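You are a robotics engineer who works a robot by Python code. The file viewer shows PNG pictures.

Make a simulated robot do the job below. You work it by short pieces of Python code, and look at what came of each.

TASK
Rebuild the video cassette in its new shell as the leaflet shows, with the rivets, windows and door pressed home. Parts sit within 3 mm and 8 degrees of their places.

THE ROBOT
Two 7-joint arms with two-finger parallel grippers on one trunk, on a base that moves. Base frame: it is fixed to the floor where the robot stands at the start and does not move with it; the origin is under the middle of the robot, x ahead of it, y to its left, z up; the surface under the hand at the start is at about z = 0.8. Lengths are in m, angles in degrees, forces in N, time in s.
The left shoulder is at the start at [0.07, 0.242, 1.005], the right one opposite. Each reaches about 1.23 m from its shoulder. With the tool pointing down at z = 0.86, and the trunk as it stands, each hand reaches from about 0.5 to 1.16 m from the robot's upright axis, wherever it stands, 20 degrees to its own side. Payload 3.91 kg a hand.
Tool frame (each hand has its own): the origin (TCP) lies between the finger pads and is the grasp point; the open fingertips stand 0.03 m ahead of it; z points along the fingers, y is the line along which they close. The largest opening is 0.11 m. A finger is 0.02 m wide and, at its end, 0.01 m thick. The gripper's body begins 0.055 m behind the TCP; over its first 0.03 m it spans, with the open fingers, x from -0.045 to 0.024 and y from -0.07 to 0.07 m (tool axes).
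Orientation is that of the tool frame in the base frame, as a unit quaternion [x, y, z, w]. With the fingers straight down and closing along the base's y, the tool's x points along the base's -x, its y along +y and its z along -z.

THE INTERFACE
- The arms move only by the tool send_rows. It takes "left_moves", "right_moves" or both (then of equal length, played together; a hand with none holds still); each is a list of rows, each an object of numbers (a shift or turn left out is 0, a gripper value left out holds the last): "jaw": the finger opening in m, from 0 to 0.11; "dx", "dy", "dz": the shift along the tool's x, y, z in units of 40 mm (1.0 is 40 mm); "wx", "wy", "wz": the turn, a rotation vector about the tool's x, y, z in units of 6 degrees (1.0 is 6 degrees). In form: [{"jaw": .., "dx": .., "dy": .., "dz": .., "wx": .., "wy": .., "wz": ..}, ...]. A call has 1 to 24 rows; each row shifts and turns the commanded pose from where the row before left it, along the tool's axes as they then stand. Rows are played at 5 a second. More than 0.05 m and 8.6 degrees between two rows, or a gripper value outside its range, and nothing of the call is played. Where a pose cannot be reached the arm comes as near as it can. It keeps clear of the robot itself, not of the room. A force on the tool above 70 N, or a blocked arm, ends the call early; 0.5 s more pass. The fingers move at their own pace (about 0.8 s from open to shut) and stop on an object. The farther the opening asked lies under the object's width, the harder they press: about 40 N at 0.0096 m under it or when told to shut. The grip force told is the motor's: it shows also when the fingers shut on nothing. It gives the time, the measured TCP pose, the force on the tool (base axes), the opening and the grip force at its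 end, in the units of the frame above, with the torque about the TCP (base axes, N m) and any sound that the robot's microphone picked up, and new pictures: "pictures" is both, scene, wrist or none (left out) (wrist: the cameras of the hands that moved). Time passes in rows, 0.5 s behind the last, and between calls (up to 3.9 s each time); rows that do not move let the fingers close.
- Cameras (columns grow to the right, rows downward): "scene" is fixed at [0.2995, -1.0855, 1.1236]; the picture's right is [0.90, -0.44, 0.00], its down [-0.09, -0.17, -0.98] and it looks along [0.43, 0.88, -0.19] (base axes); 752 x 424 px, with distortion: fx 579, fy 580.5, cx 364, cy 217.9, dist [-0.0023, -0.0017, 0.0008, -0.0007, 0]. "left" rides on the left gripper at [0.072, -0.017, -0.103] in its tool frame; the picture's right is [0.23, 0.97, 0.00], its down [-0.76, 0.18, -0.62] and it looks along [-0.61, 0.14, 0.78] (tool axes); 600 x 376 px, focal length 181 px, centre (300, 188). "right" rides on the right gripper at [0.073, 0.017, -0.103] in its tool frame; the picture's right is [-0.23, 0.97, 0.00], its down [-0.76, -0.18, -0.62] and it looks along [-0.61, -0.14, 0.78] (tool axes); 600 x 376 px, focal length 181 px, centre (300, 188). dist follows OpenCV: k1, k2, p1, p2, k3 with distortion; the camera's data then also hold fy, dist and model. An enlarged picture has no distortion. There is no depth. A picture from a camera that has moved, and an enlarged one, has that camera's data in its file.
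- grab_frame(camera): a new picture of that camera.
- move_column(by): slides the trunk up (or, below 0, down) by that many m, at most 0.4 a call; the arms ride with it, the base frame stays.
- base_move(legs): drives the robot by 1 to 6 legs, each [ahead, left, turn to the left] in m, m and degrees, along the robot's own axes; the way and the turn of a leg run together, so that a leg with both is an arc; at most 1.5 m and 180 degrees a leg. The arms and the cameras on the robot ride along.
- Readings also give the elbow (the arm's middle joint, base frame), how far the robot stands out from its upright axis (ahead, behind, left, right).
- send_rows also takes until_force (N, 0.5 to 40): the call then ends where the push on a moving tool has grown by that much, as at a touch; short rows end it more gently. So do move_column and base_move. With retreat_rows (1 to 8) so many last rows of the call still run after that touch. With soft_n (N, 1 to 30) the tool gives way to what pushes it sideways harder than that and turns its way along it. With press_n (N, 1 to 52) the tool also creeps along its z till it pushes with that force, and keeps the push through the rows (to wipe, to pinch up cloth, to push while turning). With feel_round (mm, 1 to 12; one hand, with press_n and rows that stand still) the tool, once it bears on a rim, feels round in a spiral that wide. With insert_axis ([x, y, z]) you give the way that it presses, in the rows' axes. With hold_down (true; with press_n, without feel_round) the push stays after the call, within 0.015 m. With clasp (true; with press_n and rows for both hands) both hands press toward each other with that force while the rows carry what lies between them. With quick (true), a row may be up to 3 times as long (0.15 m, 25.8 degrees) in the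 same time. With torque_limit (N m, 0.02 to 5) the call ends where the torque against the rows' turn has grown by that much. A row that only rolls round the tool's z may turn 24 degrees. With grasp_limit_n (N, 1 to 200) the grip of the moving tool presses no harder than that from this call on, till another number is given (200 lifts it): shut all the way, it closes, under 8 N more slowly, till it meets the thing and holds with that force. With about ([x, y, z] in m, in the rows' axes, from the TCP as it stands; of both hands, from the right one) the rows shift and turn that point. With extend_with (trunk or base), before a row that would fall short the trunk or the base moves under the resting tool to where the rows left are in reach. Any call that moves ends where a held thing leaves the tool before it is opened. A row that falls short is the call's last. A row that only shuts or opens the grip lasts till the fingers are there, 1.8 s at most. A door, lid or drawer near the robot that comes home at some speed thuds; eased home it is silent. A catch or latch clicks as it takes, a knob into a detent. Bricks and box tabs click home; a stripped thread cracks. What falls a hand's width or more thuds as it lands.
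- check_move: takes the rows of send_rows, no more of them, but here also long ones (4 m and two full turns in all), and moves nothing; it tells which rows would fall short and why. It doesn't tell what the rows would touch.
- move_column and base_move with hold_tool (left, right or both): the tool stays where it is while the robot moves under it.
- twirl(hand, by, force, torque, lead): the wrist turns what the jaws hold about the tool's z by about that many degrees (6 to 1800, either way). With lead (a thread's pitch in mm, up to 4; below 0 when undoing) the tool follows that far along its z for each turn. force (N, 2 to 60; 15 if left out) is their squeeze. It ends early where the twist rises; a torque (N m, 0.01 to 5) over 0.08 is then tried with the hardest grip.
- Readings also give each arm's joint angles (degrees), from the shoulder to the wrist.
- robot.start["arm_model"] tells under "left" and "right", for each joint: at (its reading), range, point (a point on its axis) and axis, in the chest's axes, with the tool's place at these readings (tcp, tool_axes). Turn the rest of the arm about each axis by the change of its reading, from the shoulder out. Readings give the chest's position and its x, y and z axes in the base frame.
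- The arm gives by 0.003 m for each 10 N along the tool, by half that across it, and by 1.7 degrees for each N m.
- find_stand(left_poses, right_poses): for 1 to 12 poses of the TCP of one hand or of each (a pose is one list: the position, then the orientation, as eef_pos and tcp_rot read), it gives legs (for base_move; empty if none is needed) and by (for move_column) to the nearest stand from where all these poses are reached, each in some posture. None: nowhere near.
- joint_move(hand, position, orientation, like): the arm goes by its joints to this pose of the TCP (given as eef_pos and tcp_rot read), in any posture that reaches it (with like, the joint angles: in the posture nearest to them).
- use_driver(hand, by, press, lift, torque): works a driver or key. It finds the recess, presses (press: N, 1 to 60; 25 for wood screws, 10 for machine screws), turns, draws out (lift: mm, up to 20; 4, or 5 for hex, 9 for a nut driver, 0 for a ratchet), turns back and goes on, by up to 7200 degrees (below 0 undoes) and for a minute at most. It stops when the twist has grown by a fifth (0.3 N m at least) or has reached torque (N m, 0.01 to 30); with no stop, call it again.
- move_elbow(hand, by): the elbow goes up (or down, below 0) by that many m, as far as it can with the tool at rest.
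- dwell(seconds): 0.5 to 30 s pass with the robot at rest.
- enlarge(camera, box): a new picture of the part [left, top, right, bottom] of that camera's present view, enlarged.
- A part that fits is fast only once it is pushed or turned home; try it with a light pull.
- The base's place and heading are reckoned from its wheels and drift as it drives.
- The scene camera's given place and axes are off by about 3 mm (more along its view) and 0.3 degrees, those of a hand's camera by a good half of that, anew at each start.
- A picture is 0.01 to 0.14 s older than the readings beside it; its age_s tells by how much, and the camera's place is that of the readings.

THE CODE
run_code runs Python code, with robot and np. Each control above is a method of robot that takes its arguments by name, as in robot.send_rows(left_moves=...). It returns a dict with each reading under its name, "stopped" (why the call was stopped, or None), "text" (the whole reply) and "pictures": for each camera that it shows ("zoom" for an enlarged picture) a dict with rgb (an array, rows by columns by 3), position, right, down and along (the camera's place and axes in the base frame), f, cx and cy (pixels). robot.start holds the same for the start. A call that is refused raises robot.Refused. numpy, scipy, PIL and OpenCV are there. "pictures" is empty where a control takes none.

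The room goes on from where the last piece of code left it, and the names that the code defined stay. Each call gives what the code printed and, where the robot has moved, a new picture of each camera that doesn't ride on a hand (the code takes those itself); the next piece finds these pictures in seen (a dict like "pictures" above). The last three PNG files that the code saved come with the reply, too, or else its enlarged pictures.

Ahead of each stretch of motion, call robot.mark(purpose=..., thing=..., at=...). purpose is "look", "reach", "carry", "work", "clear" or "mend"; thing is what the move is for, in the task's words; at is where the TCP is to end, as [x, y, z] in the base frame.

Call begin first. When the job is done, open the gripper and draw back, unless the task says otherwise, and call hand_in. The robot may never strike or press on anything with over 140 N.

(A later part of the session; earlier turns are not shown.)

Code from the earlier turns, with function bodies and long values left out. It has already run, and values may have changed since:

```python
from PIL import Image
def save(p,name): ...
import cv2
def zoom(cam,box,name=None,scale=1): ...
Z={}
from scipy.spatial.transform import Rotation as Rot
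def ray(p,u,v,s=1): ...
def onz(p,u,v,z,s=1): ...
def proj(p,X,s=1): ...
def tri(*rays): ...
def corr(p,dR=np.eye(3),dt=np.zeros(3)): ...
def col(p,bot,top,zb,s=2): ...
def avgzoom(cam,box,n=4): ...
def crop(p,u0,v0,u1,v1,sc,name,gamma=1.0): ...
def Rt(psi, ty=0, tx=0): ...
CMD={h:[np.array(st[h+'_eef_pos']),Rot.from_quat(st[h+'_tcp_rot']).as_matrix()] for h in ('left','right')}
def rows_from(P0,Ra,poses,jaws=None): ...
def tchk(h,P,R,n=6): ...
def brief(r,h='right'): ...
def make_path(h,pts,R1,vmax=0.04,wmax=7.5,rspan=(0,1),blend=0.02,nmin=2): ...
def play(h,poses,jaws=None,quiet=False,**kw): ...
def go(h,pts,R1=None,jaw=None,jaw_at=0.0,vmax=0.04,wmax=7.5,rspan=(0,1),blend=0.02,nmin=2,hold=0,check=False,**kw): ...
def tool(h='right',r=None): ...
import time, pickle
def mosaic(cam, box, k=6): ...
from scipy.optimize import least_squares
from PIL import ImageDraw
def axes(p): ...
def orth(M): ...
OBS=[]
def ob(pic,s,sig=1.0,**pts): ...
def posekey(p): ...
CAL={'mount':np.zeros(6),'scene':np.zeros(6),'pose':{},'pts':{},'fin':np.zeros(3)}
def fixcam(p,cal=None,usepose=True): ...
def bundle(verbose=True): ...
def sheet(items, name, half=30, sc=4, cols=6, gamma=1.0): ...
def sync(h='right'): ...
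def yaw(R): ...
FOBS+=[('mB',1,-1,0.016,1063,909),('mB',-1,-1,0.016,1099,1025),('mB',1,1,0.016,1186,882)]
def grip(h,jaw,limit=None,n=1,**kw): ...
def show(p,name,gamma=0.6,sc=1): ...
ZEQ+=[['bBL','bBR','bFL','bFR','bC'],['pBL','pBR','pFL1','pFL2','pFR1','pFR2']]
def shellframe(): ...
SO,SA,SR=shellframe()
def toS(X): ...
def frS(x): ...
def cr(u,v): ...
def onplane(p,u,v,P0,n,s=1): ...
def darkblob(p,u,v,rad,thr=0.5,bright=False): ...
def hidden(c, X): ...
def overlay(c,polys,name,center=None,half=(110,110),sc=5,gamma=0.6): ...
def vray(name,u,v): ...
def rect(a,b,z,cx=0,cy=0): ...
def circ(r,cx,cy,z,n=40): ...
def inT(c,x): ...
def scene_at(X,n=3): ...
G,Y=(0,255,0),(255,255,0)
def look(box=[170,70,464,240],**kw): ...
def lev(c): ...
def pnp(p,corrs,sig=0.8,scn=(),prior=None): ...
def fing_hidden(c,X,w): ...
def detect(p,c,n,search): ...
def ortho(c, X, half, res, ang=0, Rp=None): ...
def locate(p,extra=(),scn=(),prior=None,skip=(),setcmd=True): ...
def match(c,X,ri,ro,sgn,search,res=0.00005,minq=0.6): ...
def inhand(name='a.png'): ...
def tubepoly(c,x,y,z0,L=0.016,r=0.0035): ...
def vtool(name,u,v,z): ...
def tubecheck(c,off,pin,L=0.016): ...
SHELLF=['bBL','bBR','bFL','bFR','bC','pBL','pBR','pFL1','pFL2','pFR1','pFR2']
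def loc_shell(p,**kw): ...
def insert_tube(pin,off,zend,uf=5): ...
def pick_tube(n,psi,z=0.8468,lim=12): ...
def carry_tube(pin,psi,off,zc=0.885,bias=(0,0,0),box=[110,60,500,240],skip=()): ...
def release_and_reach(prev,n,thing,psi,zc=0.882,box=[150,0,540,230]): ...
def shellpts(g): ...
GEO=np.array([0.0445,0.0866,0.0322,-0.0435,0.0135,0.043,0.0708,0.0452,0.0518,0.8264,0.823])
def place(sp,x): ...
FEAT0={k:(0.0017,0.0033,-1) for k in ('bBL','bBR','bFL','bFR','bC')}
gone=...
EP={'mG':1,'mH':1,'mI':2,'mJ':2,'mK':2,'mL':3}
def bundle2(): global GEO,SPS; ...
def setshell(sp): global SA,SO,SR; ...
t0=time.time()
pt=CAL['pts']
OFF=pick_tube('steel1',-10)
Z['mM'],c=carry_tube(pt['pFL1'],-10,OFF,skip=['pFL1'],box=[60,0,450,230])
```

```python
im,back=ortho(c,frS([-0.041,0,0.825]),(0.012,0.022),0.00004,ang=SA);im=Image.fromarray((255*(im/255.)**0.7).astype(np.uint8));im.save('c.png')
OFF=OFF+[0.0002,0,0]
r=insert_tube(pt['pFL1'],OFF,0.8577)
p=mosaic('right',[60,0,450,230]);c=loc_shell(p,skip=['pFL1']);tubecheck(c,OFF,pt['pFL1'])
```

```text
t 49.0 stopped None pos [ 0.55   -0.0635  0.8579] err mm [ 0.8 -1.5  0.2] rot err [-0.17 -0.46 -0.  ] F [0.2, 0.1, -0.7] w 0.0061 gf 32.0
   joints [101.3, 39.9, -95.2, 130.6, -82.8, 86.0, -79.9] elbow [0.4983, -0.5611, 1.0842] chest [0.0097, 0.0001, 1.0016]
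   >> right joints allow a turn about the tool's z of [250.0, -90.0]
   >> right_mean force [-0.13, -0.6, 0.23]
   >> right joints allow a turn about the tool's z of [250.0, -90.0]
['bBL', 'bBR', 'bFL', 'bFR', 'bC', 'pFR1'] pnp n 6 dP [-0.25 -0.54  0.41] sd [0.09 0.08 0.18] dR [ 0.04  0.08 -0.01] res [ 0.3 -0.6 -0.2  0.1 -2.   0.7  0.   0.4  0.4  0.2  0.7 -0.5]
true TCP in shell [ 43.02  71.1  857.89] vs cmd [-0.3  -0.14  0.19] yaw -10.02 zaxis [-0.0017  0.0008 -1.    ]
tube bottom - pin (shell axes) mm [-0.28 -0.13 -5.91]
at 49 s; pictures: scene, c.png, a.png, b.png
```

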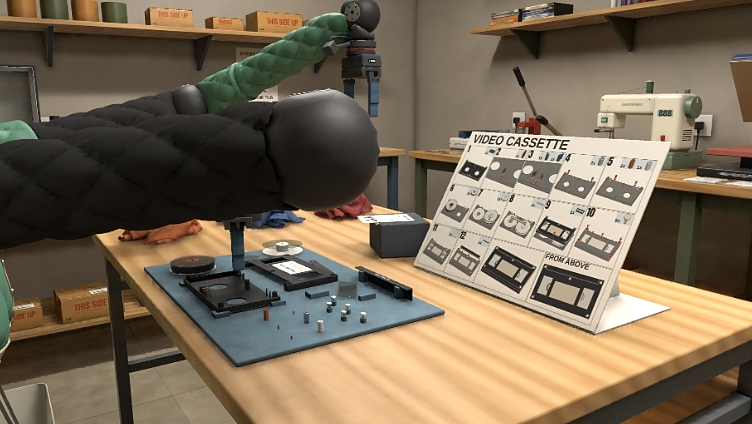

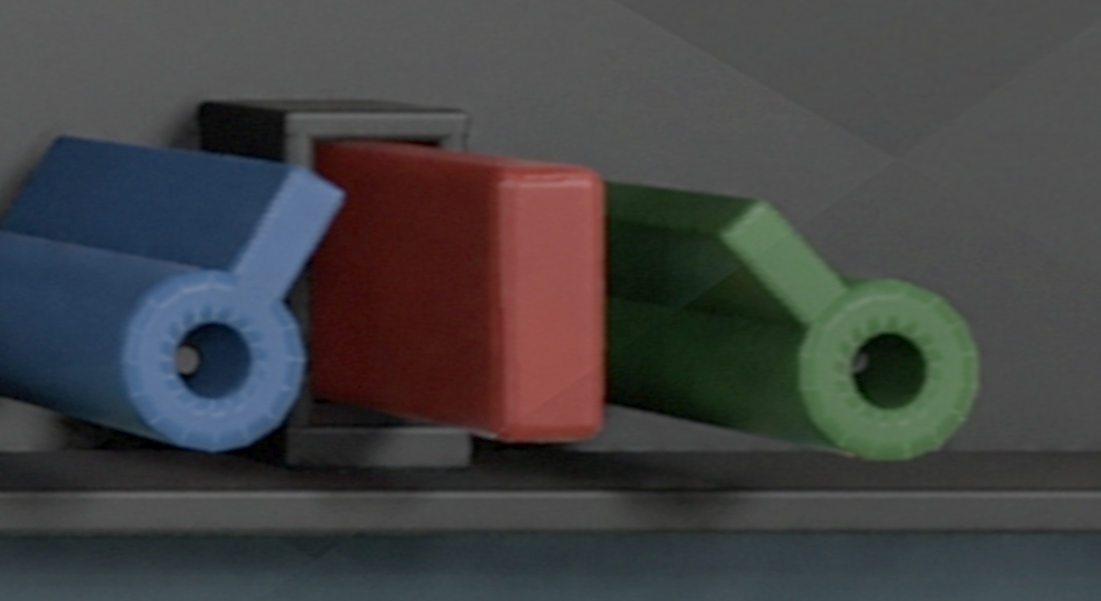

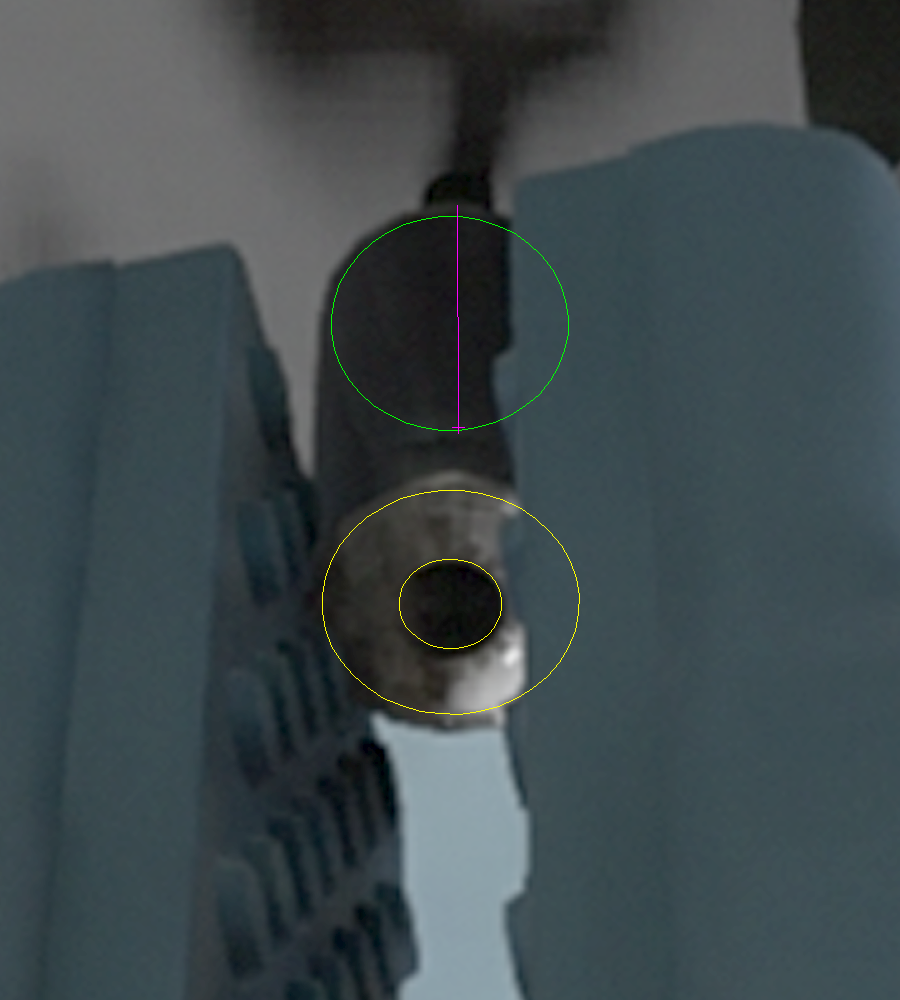

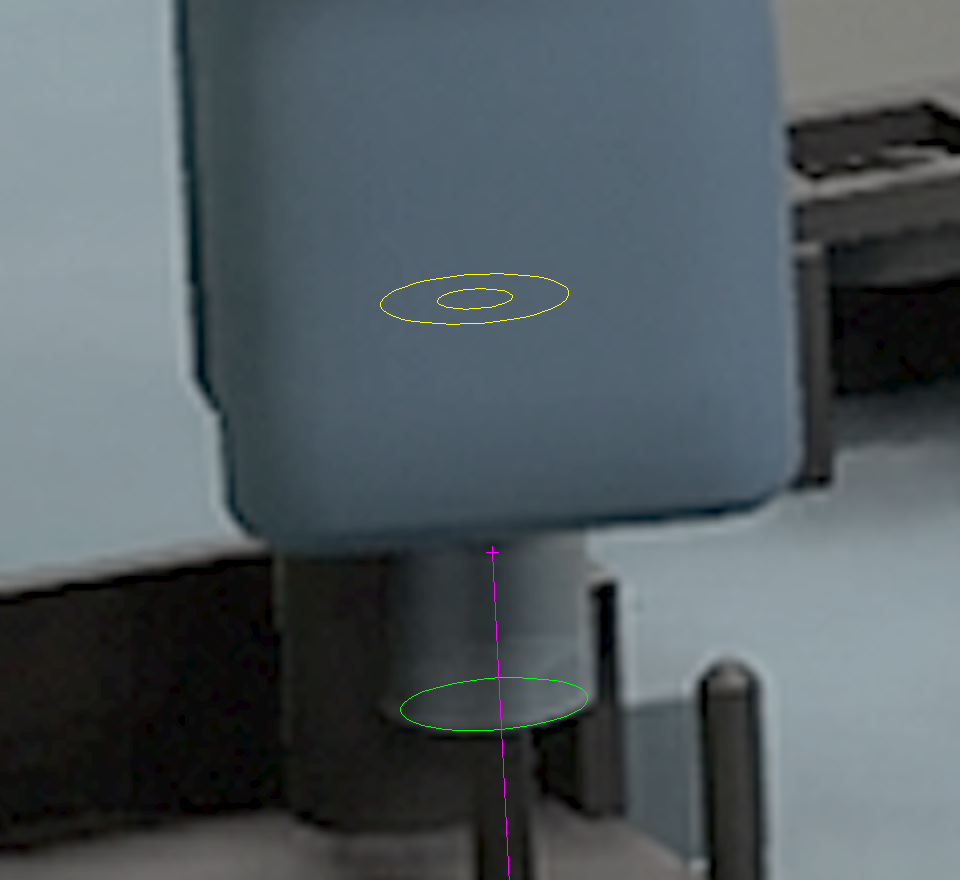

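```python
robot.mark(purpose='mend',thing='green pawl',at=list(frS([-0.0405,-0.0222,0.8546])))
Rm=Rt(SA)
PG=frS([-0.0438,-0.0135,0.825])
Tm=PG-Rm@np.array([0.003,0.0087,0]);Tm[2]=0.8695
P=CMD['right'][0]
r=go('right',[[P[0],P[1],0.879],[Tm[0],Tm[1],0.879],Tm],Rm,blend=0.010,rspan=(0.15,0.9),hold=1)
p=mosaic('right',[130,70,520,240]);c=loc_shell(p,prior=(CMD['right'][0],CMD['right'][1],0.0015));show(p,'c.png',0.7,0.7)
def pawlview(c,name='a.png'):
    im,back=ortho(c,frS([-0.041,0,0.825]),(0.012,0.022),0.00004,ang=SA);im=Image.fromarray((255*(im/255.)**0.7).astype(np.uint8));im.save(name)
pawlview(c)
```

```text
t 50.9 stopped None pos [ 0.4728 -0.1648  0.8678] err mm [-3.1 -0.6 -1.7] rot err [ 0.13 -0.22 -0.01] F [-0.8, 0.2, 0.1] w 0.0061 gf 31.7
   joints [101.2, 54.5, -93.8, 142.8, -82.5, 88.1, -98.5] elbow [0.4111, -0.6607, 1.0758] chest [0.0101, -0.0016, 1.0104]
   >> right joints allow a turn about the tool's z of [270.0, -70.0]
   >> right joints allow a turn about the tool's z of [270.0, -70.0]
['bBL', 'bBR'] pnp n 2 dP [ 0.85  0.38 -0.86] sd [0.15 0.22 0.16] dR [ 0.02  0.01 -0.13] res [-0.1  0.1  0.2 -0.2]
true TCP in shell [-43.55 -22.07 867.9 ] vs cmd [-2.75  0.13 -1.6 ] yaw 6.31 zaxis [ 0.0008  0.0019 -1.    ]
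at 51 s; pictures: scene, c.png, a.png
```

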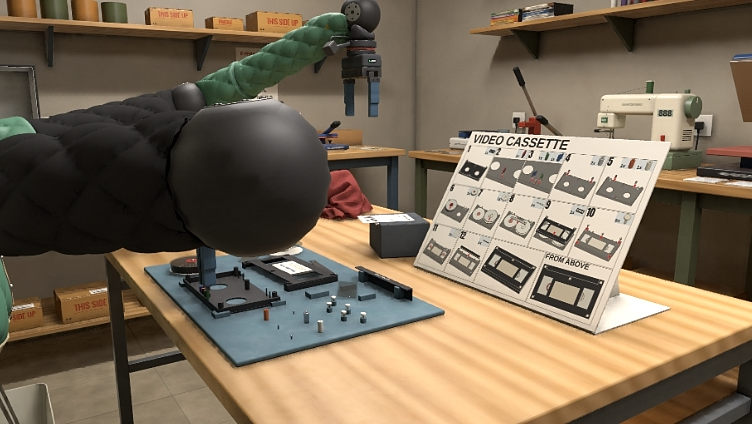

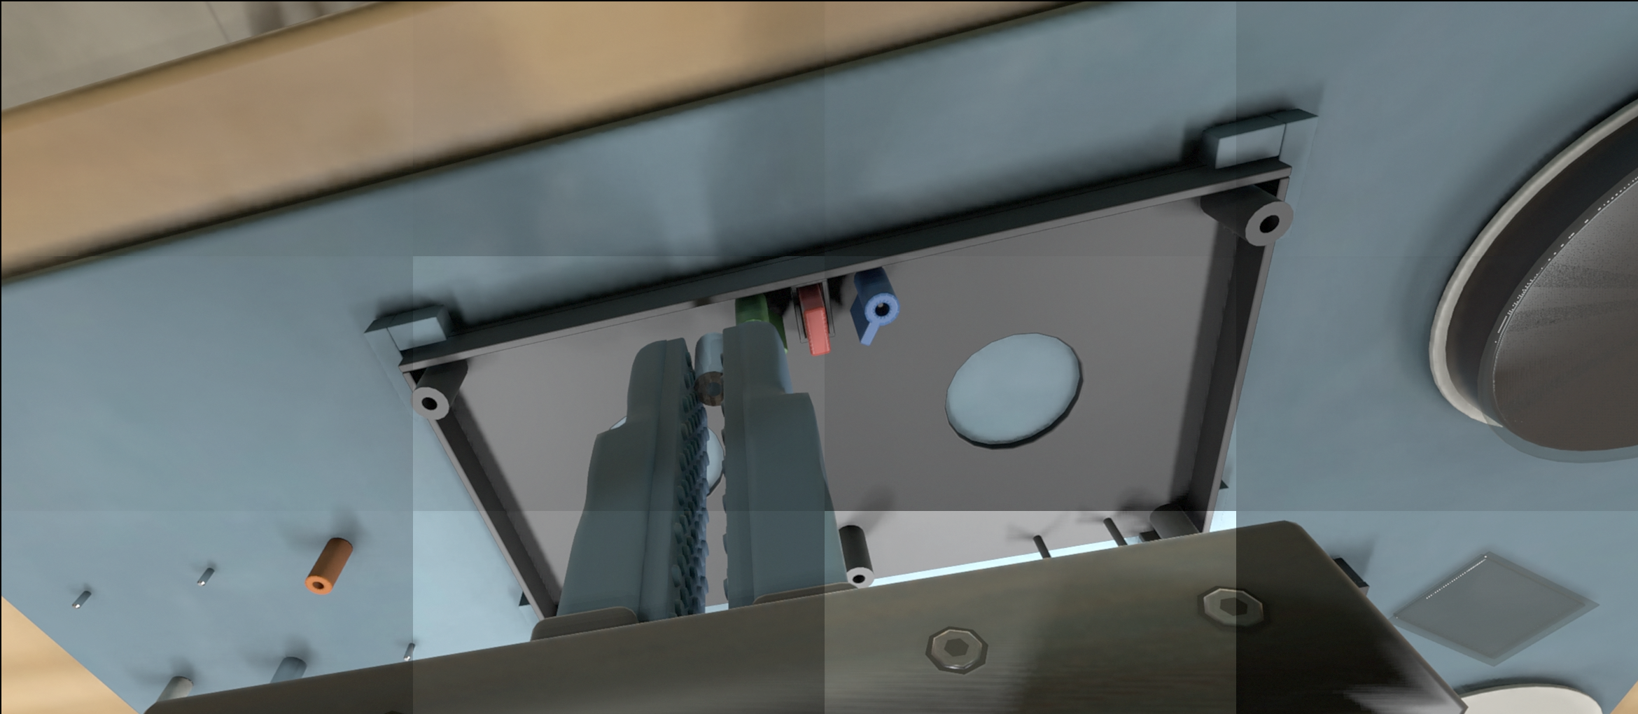

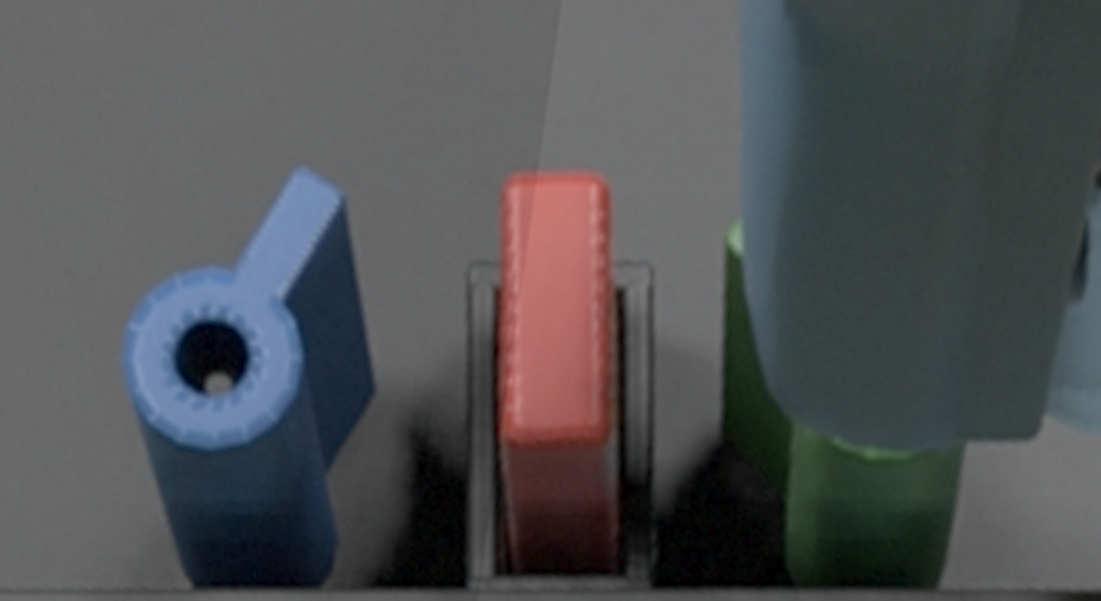

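```python
P=CMD['right'][0];R=CMD['right'][1]
ps=[np.r_[(P[:2]+Tm[:2])/2,0.8675],np.r_[Tm[:2],0.866]]+[np.r_[Tm[:2],z] for z in (0.863,0.860,0.8575,0.856,0.8548,0.8548,0.8548,0.8548)]
r=play('right',[(q,R) for q in ps],until_force=8)
p=mosaic('right',[130,70,520,240]);c=loc_shell(p,setcmd=False)
cs=scene_at(PG);overlay(cs,[(circ(0.0035,*PG),Y)],'b.png',half=(70,60),sc=7);overlay(c,[(circ(0.0035,*PG),Y)],'a.png',half=(120,90),sc=4)
```

```text
t 53.0 stopped None pos [ 0.4785 -0.1664  0.8584] err mm [ 2.6 -2.2  3.6] rot err [ 0.02 -0.18 -0.  ] F [0.3, -0.5, 0.1] w 0.0061 gf 31.7
   joints [100.1, 54.6, -94.4, 142.4, -84.1, 87.7, -98.9] elbow [0.4069, -0.6621, 1.0678] chest [0.0102, -0.0015, 1.0104]
   >> right joints allow a turn about the tool's z of [270.0, -70.0]
   >> right_mean force [0.02, 0.07, 0.21]
   >> right joints allow a turn about the tool's z of [270.0, -70.0]
['bBL', 'bBR'] pnp n 2 dP [ 0.56  0.35 -0.44] sd [0.14 0.24 0.15] dR [ 0.1  -0.01 -0.21] res [-0.   0.2  0.1 -0.2]
true TCP in shell [-38.44 -23.44 856.87] vs cmd [ 2.36 -1.24  2.07] yaw 6.31 zaxis [ 0.0003  0.0017 -1.    ]
at 53 s; pictures: scene, b.png, a.png
```

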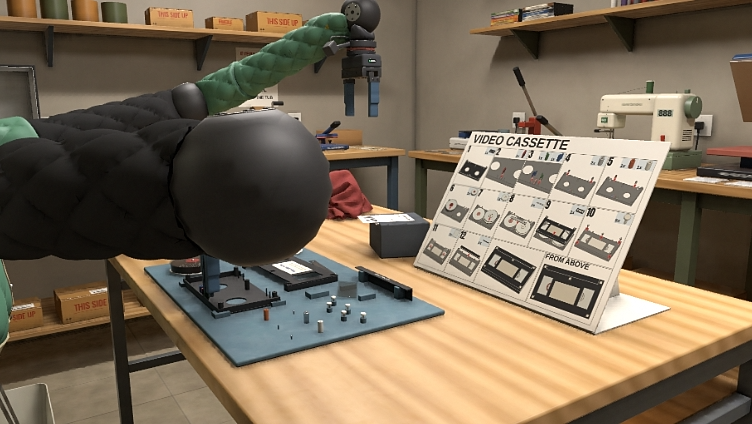

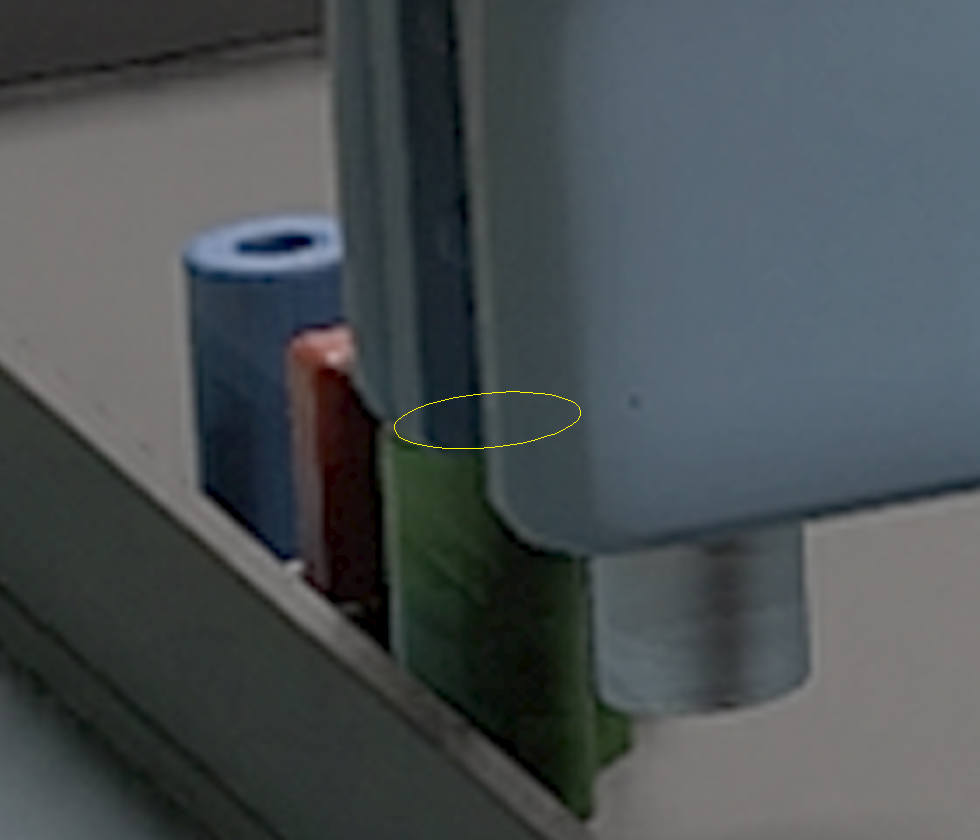

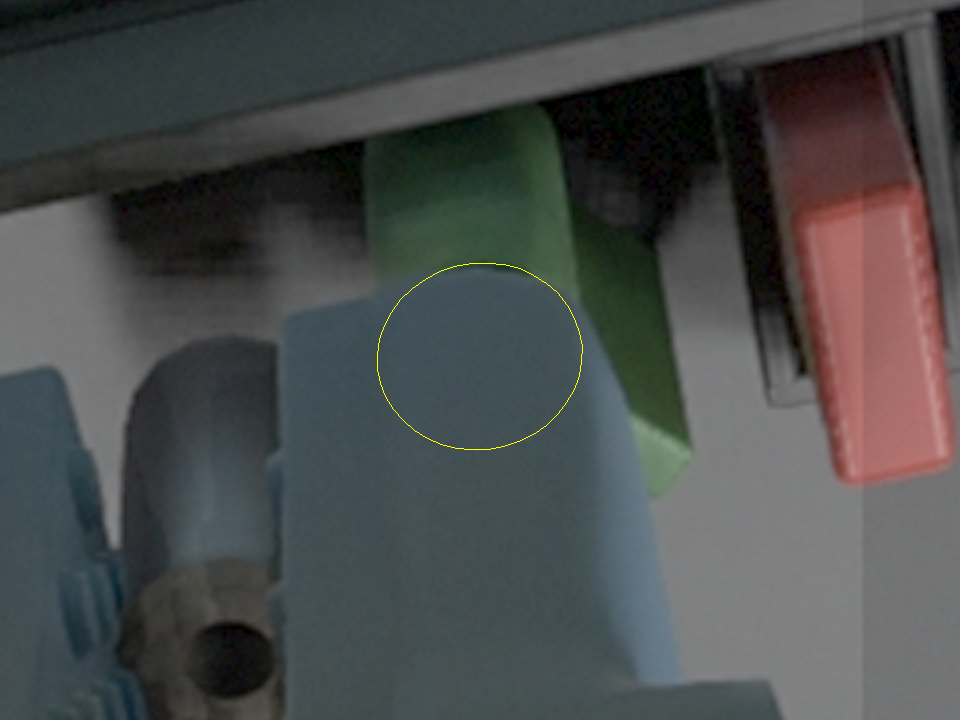

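```python
CMD['right']=[c['P'].copy(),c['R'].copy()]
def blade(c):
    im,back=ortho(c,PG,0.011,0.00004,ang=SA);im=Image.fromarray((255*(im/255.)**0.7).astype(np.uint8));d=ImageDraw.Draw(im)
    for a,colr in((32,G),(44,Y)):
        a=np.radians(a);d.line([275,275,275-250*np.sin(a),275-250*np.cos(a)],fill=colr)
    d.ellipse([275-87,275-87,275+87,275+87],outline=Y);return np.array(im)
b0=blade(c)
P=c['P']+SR@np.array([-0.0007,0.0006,0]);R=c['R']
ps=[np.r_[P[:2],z] for z in (0.856,0.8548,0.8545,0.8545,0.8545)]
r=play('right',[(q,R) for q in ps],until_force=9)
p=mosaic('right',[130,70,520,240]);c=loc_shell(p,setcmd=False)
Image.fromarray(np.hstack([b0,blade(c)])).save('a.png')
```

```text
t 54.2 stopped None pos [ 0.4781 -0.1656  0.8565] err mm [ 0.5 -1.   2. ] rot err [-0.1   0.02  0.23] F [-0.9, -1.7, 7.5] w 0.0061 gf 31.3
   joints [100.0, 54.4, -94.4, 142.3, -84.1, 87.7, -98.9] elbow [0.4114, -0.6607, 1.0647] chest [0.0097, -0.0016, 1.0104]
   >> right joints allow a turn about the tool's z of [270.0, -70.0]
   >> right_mean force [-1.4, -1.63, 7.23]
   >> right joints allow a turn about the tool's z of [270.0, -70.0]
['bBL', 'bBR'] pnp n 2 dP [ 0.63  0.35 -0.64] sd [0.14 0.24 0.15] dR [ 0.07 -0.02 -0.15] res [-0.1  0.1  0.1 -0.1]
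true TCP in shell [-38.38 -22.51 856.01] vs cmd [0.76 0.33 1.51] yaw 6.34 zaxis [-0.0016  0.0019 -1.    ]
at 54 s; pictures: scene, a.png
```

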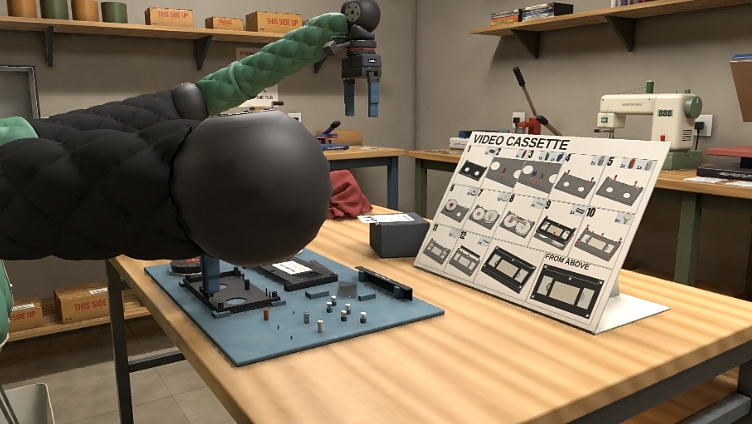

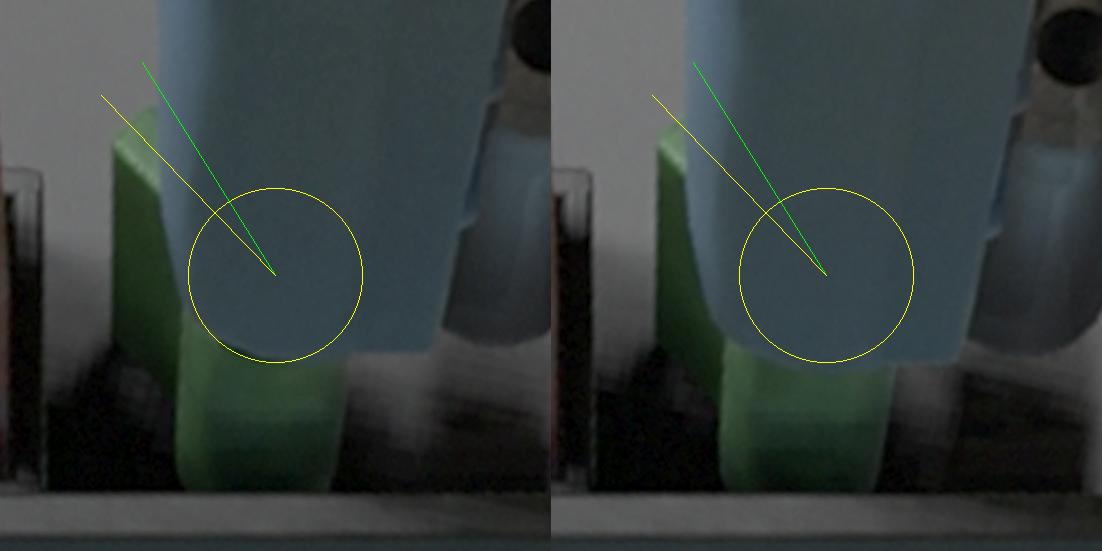

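```python
arm=c['R'].T@(PG-c['P']);arm[2]=0
P0,Ra=CMD['right'];C0=P0+Ra@arm;ps=[]
for a,dz in ((-2,0.0005),(-5.5,0.0006),(-9.5,0.0006),(-12,0.0006),(-13,0.0006),(-13,0.0006)):
    Rn=Rot.from_euler('z',a,degrees=True).as_matrix()@Ra;ps.append((C0-Rn@arm+[0,0,dz],Rn))
r=play('right',ps)
p=mosaic('right',[130,50,520,240]);c=loc_shell(p,setcmd=False)
Image.fromarray(blade(c)).save('a.png')
```

```text
t 55.7 stopped None pos [ 0.4763 -0.1653  0.8577] err mm [0.7 0.5 2.6] rot err [ 0.01 -0.2   0.15] F [-0.5, 0.6, 3.9] w 0.0061 gf 32.1
   joints [99.8, 54.6, -94.2, 142.6, -84.2, 87.8, -85.6] elbow [0.4107, -0.6618, 1.0686] chest [0.0099, -0.0015, 1.0104]
   >> right joints allow a turn about the tool's z of [260.0, -80.0]
   >> right joints allow a turn about the tool's z of [260.0, -80.0]
['bBL', 'bBR'] pnp n 2 dP [-0.1  -0.77 -0.4 ] sd [0.13 0.24 0.13] dR [ 0.    0.   -0.16] res [-0.   0.1 -0.1 -0.2]
true TCP in shell [-40.26 -22.63 856.04] vs cmd [1.03 1.19 0.94] yaw -6.78 zaxis [ 0.0001  0.003  -1.    ]
at 56 s; pictures: scene, a.png
```

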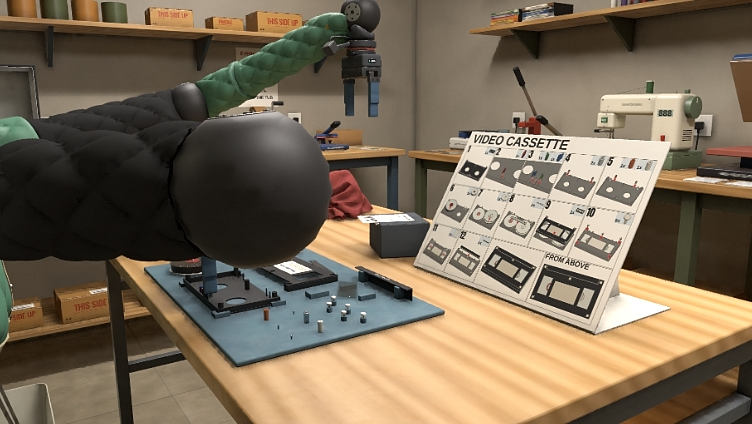

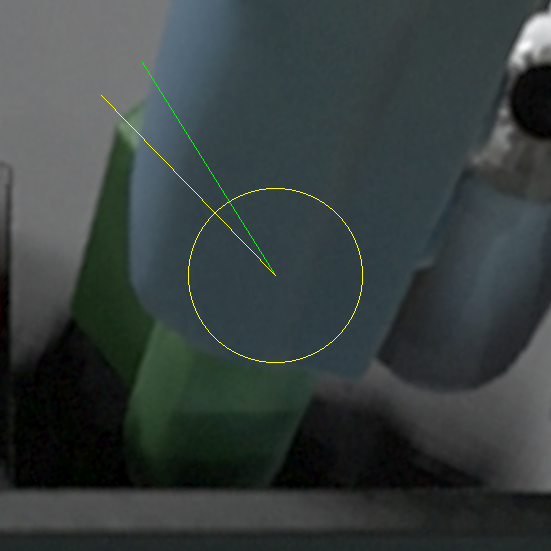

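```python
def turn_on(c,angs,PGc):
    arm=c['R'].T@(PGc-c['P']);arm[2]=0
    P0,Ra=CMD['right'];C0=P0+Ra@arm;ps=[]
    for a in angs:
        Rn=Rot.from_euler('z',a,degrees=True).as_matrix()@Ra;ps.append((C0-Rn@arm,Rn))
    return play('right',ps)
r=turn_on(c,(-2,-5.5,-9.5,-12.5,-14,-14),frS([-0.0436,-0.0132,0.825]))
p=mosaic('right',[130,30,520,240]);c=loc_shell(p,setcmd=False)
Image.fromarray(blade(c)).resize((1100,1100),Image.BICUBIC).save('a.png')
```

```text
t 57.1 stopped None pos [ 0.4743 -0.1663  0.8563] err mm [1.  0.3 1.2] rot err [ 0.11 -0.21  0.3 ] F [2.0, -1.5, 7.3] w 0.0061 gf 32.2
   joints [99.7, 54.8, -94.7, 143.1, -84.9, 87.3, -71.7] elbow [0.4094, -0.6648, 1.0697] chest [0.0112, -0.0014, 1.0149]
   >> right joints allow a turn about the tool's z of [240.0, -100.0]
   >> right joints allow a turn about the tool's z of [240.0, -100.0]
['bBL', 'bBR', 'bFL'] pnp n 3 dP [0.76 1.63 0.27] sd [0.12 0.21 0.13] dR [ 0.06  0.1  -0.22] res [ 0.3  0.1  0.   0.  -0.2 -0.1]
true TCP in shell [-43.05 -23.26 855.99] vs cmd [0.59 1.09 0.89] yaw -20.48 zaxis [ 0.0024  0.0073 -1.    ]
at 57 s; pictures: scene, a.png
```

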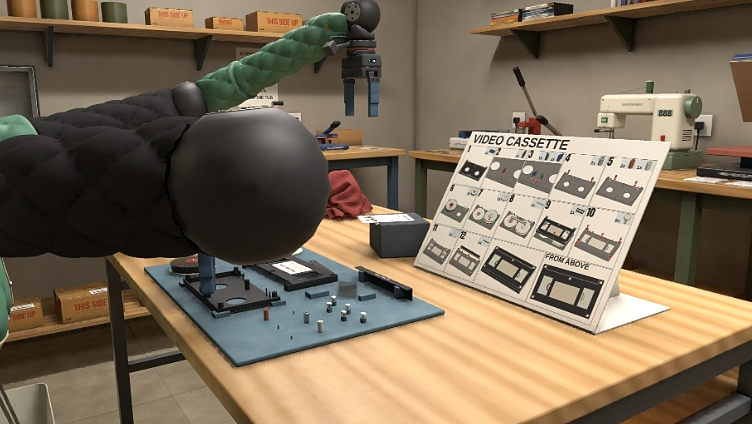

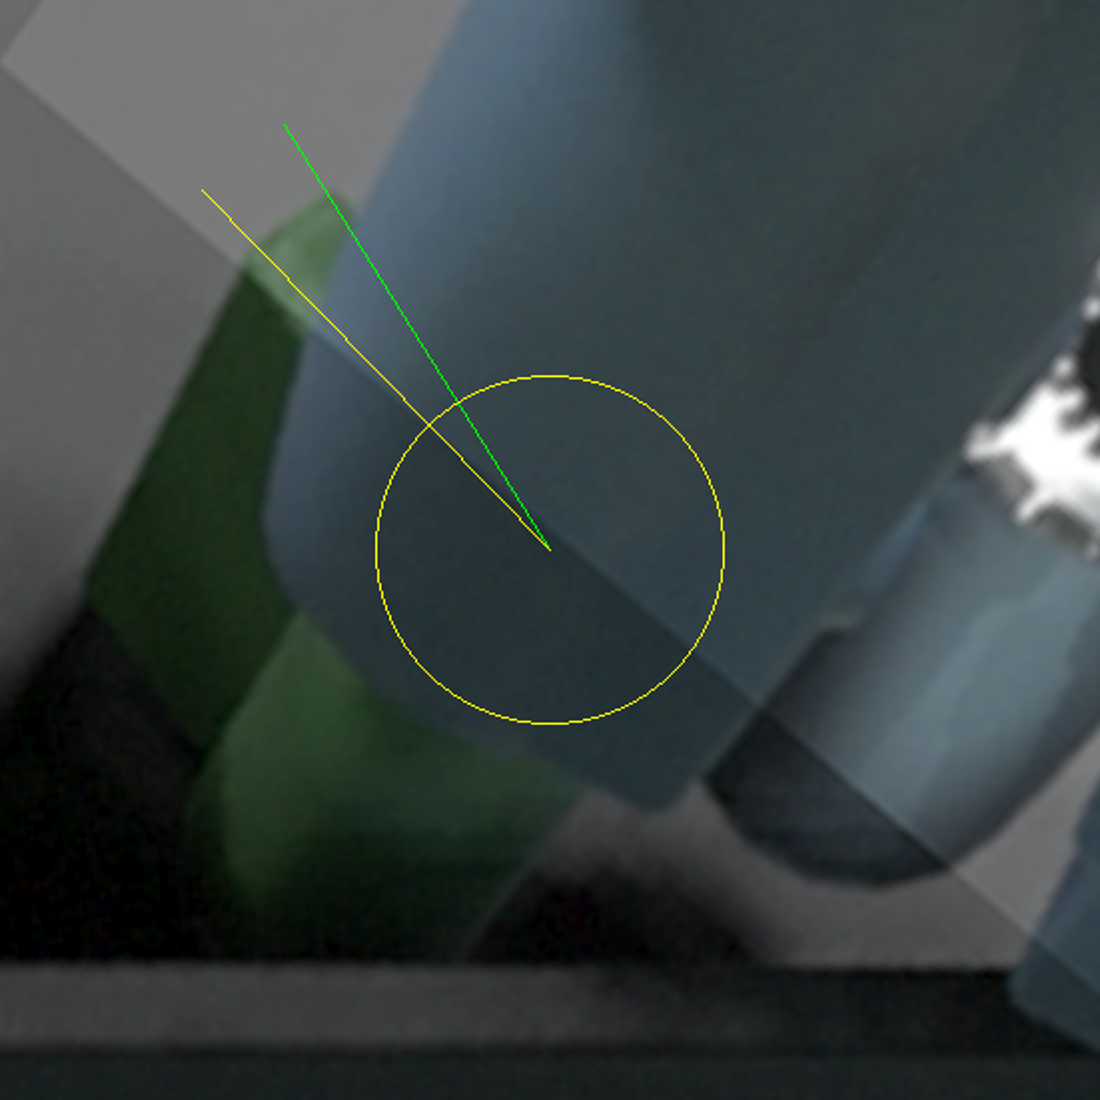

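```python
a=np.radians(38);bd=SR@np.array([np.cos(a),np.sin(a),0]);td=SR@np.array([np.sin(a),-np.cos(a),0])
Kp=PG+0.006*bd
arm=c['R'].T@(Kp-c['P'])
P0,Ra=CMD['right'];K0=P0+Ra@arm
def tp(deg,d):
    Rn=Rot.from_rotvec(np.radians(deg)*np.cross([0,0,1],bd)).as_matrix()@Ra
    return (K0+d-Rn@arm,Rn)
print(tp(2.3,np.zeros(3))[1][:,2]@bd)
sh=0.001*c['R'][:,1];up=np.array([0,0,1.])
ps=[tp(0.5,0.0025*up),tp(1.5,0.003*up+0.5*sh),tp(2.3,0.003*up+sh),tp(2.3,0.0015*up+sh),tp(2.3,0.0005*up+sh),tp(2.3,0.0005*up+sh)]
ps+=[tp(2.3,0.0005*up+sh+td*s) for s in (0.0004,0.0008,0.0012,0.0012,0.0012)]
r=play('right',ps)
p=mosaic('right',[130,30,520,240]);c=loc_shell(p,setcmd=False)
Image.fromarray(blade(c)).resize((1100,1100),Image.BICUBIC).save('a.png')
```

```text
-0.03843743101274441
t 59.4 stopped None pos [ 0.4758 -0.1661  0.8575] err mm [ 0.4 -0.4  1.5] rot err [ 0.23 -0.41  0.19] F [-0.2, 2.0, 4.3] w 0.0061 gf 32.0
   joints [99.8, 53.9, -94.9, 142.2, -83.5, 88.8, -71.7] elbow [0.4116, -0.6547, 1.0706] chest [0.0112, -0.0012, 1.0148]
   >> right joints allow a turn about the tool's z of [240.0, -100.0]
   >> right_mean force [-0.33, 1.91, 3.9]
   >> right joints allow a turn about the tool's z of [240.0, -100.0]
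['bBL', 'bBR', 'bFL'] pnp n 3 dP [-0.46  0.2   0.25] sd [0.12 0.19 0.13] dR [ 0.05  0.05 -0.17] res [ 0.1  0.  -0.1 -0.1 -0.1  0. ]
true TCP in shell [-41.09 -22.5  856.26] vs cmd [0.37 1.13 0.22] yaw -20.6 zaxis [-0.0229 -0.0221 -0.9995]
at 59 s; pictures: scene, a.png
```

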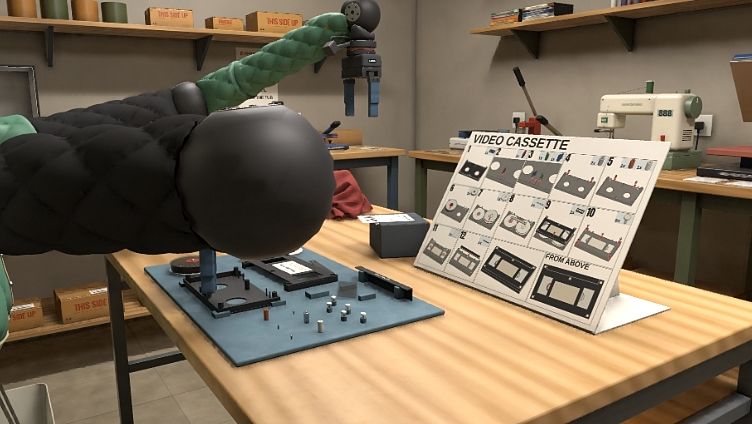

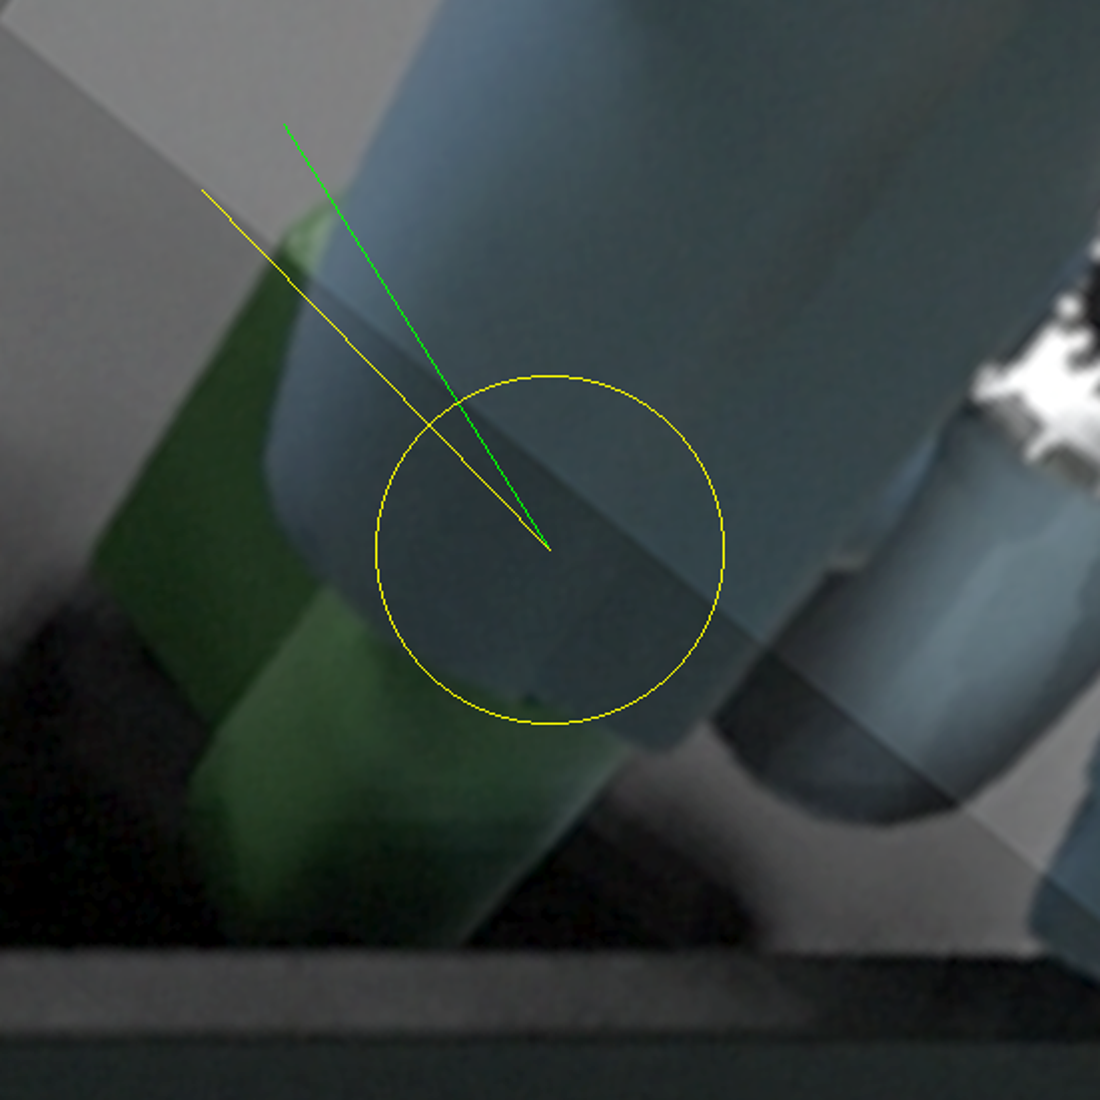

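```python
ps=[tp(2.3,0.0005*up+sh+td*s) for s in (0.00145,0.0017,0.0017,0.0017)]+[tp(2.3,0.002*up+sh+td*0.0016),tp(2.3,0.005*up+sh+td*0.0016)]
r=play('right',ps,quiet=True)
robot.mark(purpose='carry',thing='steel roller',at=[pt['pFL1'][0],pt['pFL1'][1],0.858])
Z['mN'],c=carry_tube(pt['pFL1'],-10,OFF,zc=0.879,skip=['pFL1'],box=[60,0,450,230])
pawlview(c,'c.png')
```

```text
t 62.6 stopped None pos [ 0.549  -0.0592  0.8672] err mm [-0.1  2.8 -0.8] rot err [-0.01 -0.11  0.13] F [-0.2, -0.1, -0.8] w 0.0061 gf 31.5
   joints [99.7, 39.7, -92.9, 130.3, -82.8, 87.8, -79.9] elbow [0.5034, -0.5586, 1.0794] chest [0.0115, -0.0003, 1.0064]
   >> right joints allow a turn about the tool's z of [250.0, -90.0]
   >> right joints allow a turn about the tool's z of [250.0, -90.0]
['bBL', 'bBR', 'bFR', 'bC', 'pFR1'] pnp n 5 dP [1.22 0.86 0.53] sd [0.12 0.09 0.28] dR [-0.01  0.04 -0.22] res [ 0.1  0.1 -0.4 -0.  -0.1  0.1  0.1  0.5  0.6 -0.6]
true TCP in shell [ 44.73  73.7  867.  ] vs cmd [ 1.5   2.43 -1.  ] yaw -9.99 zaxis [-0.0027 -0.0003 -1.    ]
tube bottom - pin (shell axes) mm [1.39 2.43 3.2 ]
at 63 s; pictures: scene, a.png, b.png, c.png
```

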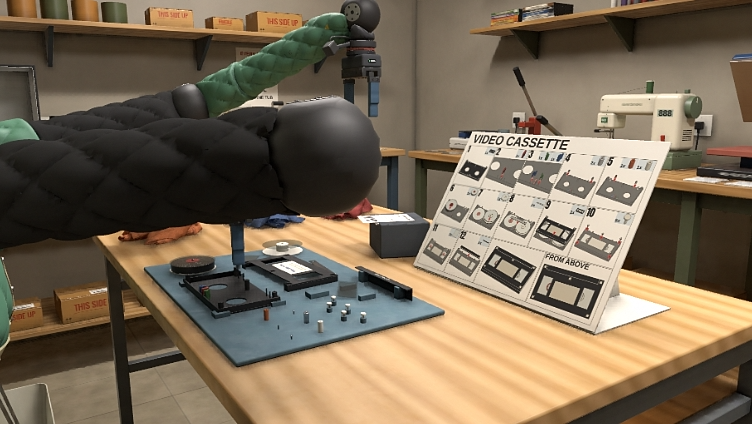

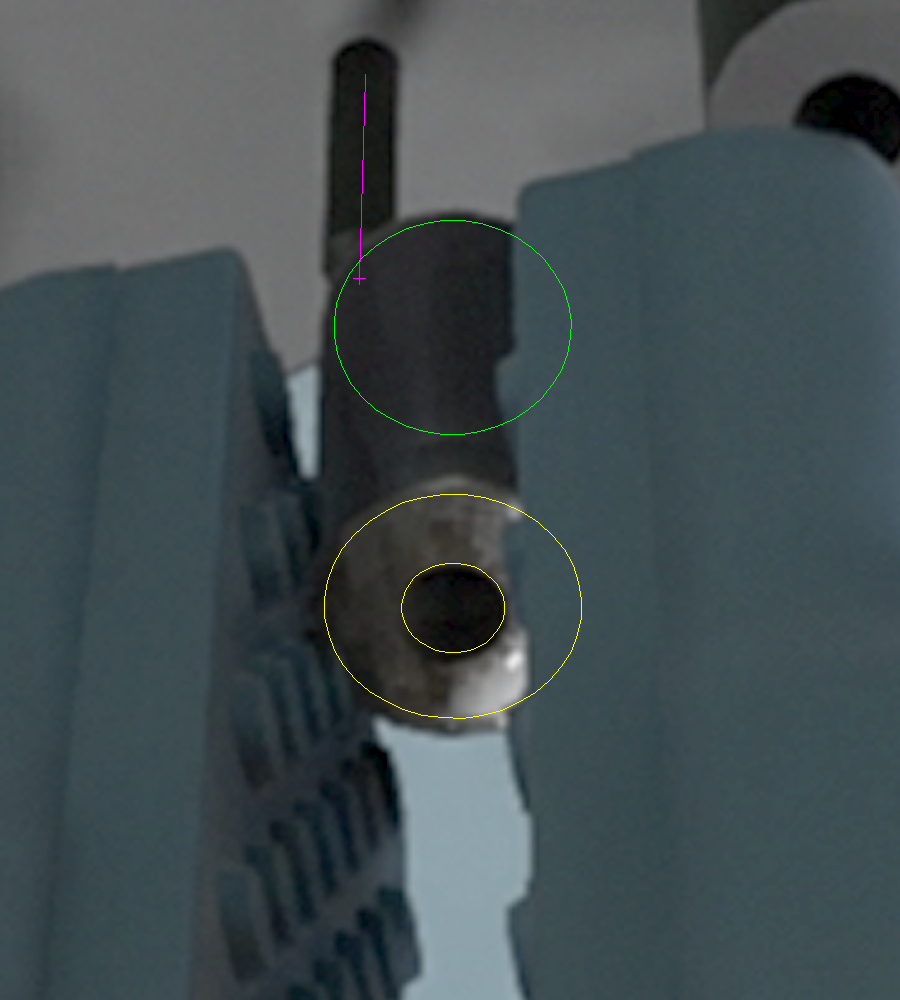

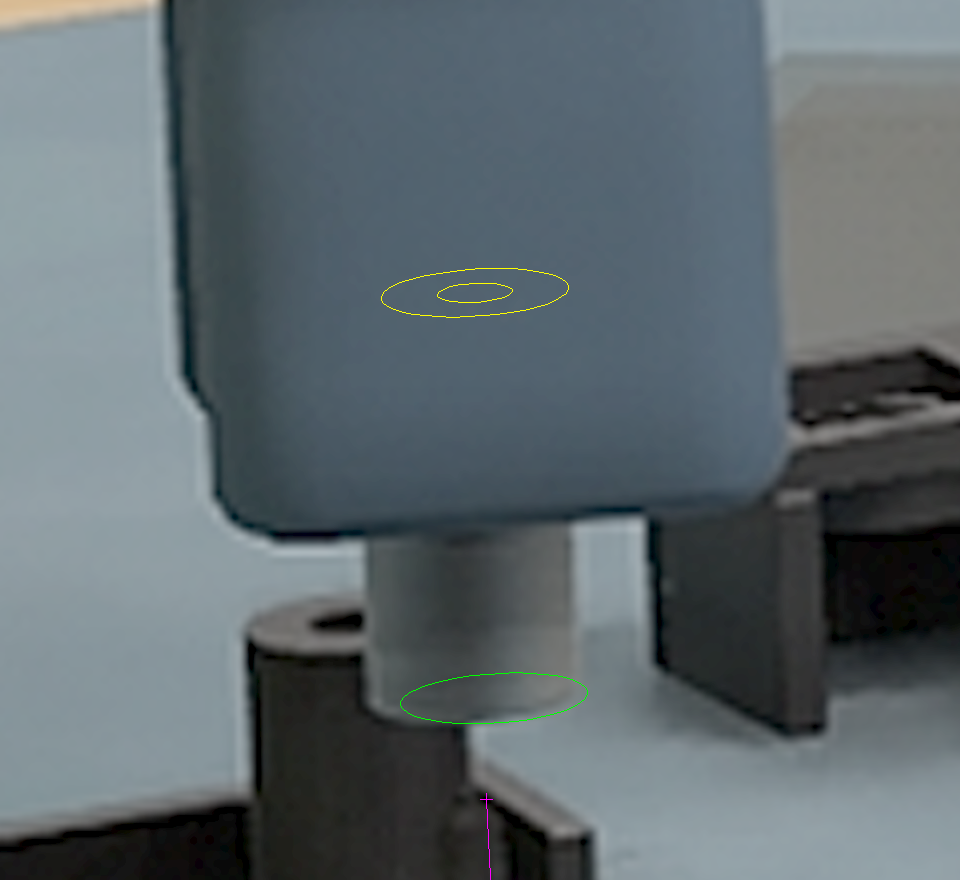

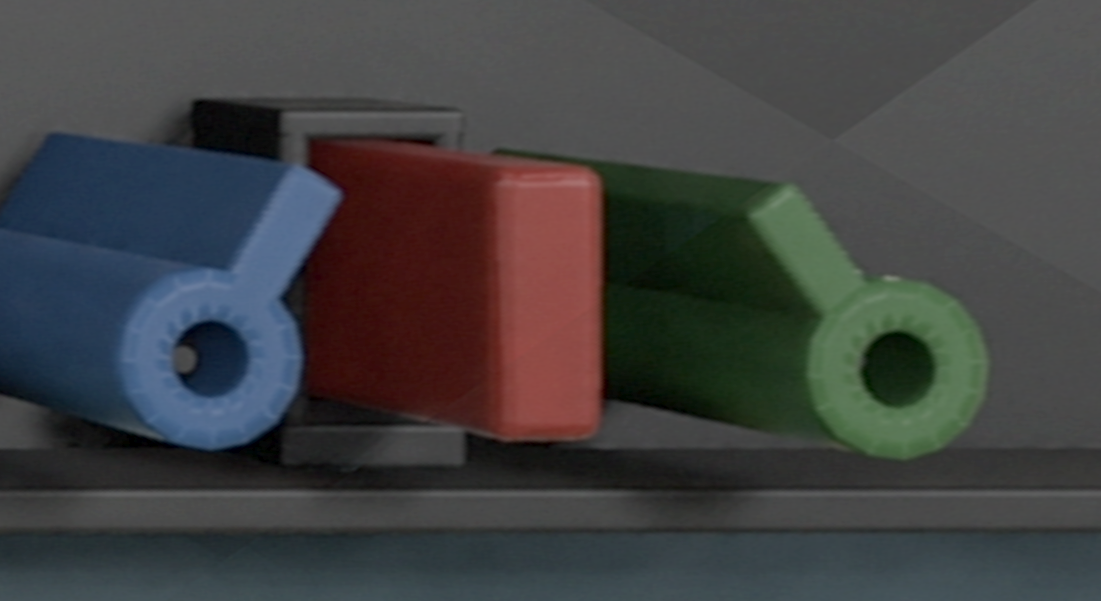

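```python
p=Z['L4'];im=p['rgb']
def rect_panel(src,name,im):
    dst=np.array([[-44.63,86.76],[44.63,86.76],[44.63,-86.76],[-44.63,-86.76],[32.09,0]])
    k=25;D=np.stack([(22-dst[:,1])*k,(-29-dst[:,0])*k],1)
    H,_=cv2.findHomography(np.array(src)-0.5,D);print((cv2.perspectiveTransform((np.array(src)-0.5)[None],H)[0]-D).round(0).tolist())
    w=cv2.warpPerspective(im,H,(44*k,24*k),flags=cv2.INTER_CUBIC)
    return w,H
s5=[(280+u/4,130+v/4) for u,v in [(171,464),(398,142),(1207,385),(958,728),(755,307)]]
s4=[(30+u/4.5,100+v/4.5) for u,v in [(184,506),(420,164),(1195,415),(943,773),(761,337)]]
w5,H5=rect_panel(s5,'',im);w4,H4=rect_panel(s4,'',im)
Image.fromarray(np.vstack([w5,w4])).save('a.png')
# panel 3: affine from the two pins' line, the hole and the lever
q=Z['L3']['rgb']
A=np.array([[191/27.06,68/27.06],[49/11,-70/11]]).T   # px(4x) per mm: right, forward
k=25;M=np.linalg.inv(A)*4*k*np.array([[1],[-1]])
o=np.array([80+597.5/4,20+616/4])-0.5
w=cv2.warpAffine(q,np.c_[M,np.array([550,400])-M@o],(1100,700),flags=cv2.INTER_CUBIC);Image.fromarray(w).save('b.png')
```

```text
[[-0.0, -1.0], [-0.0, -1.0], [-1.0, -2.0], [0.0, 0.0], [1.0, 3.0]]
[[-0.0, 1.0], [2.0, -5.0], [1.0, -2.0], [1.0, -2.0], [-3.0, 8.0]]
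at 63 s; pictures: a.png, b.png
```

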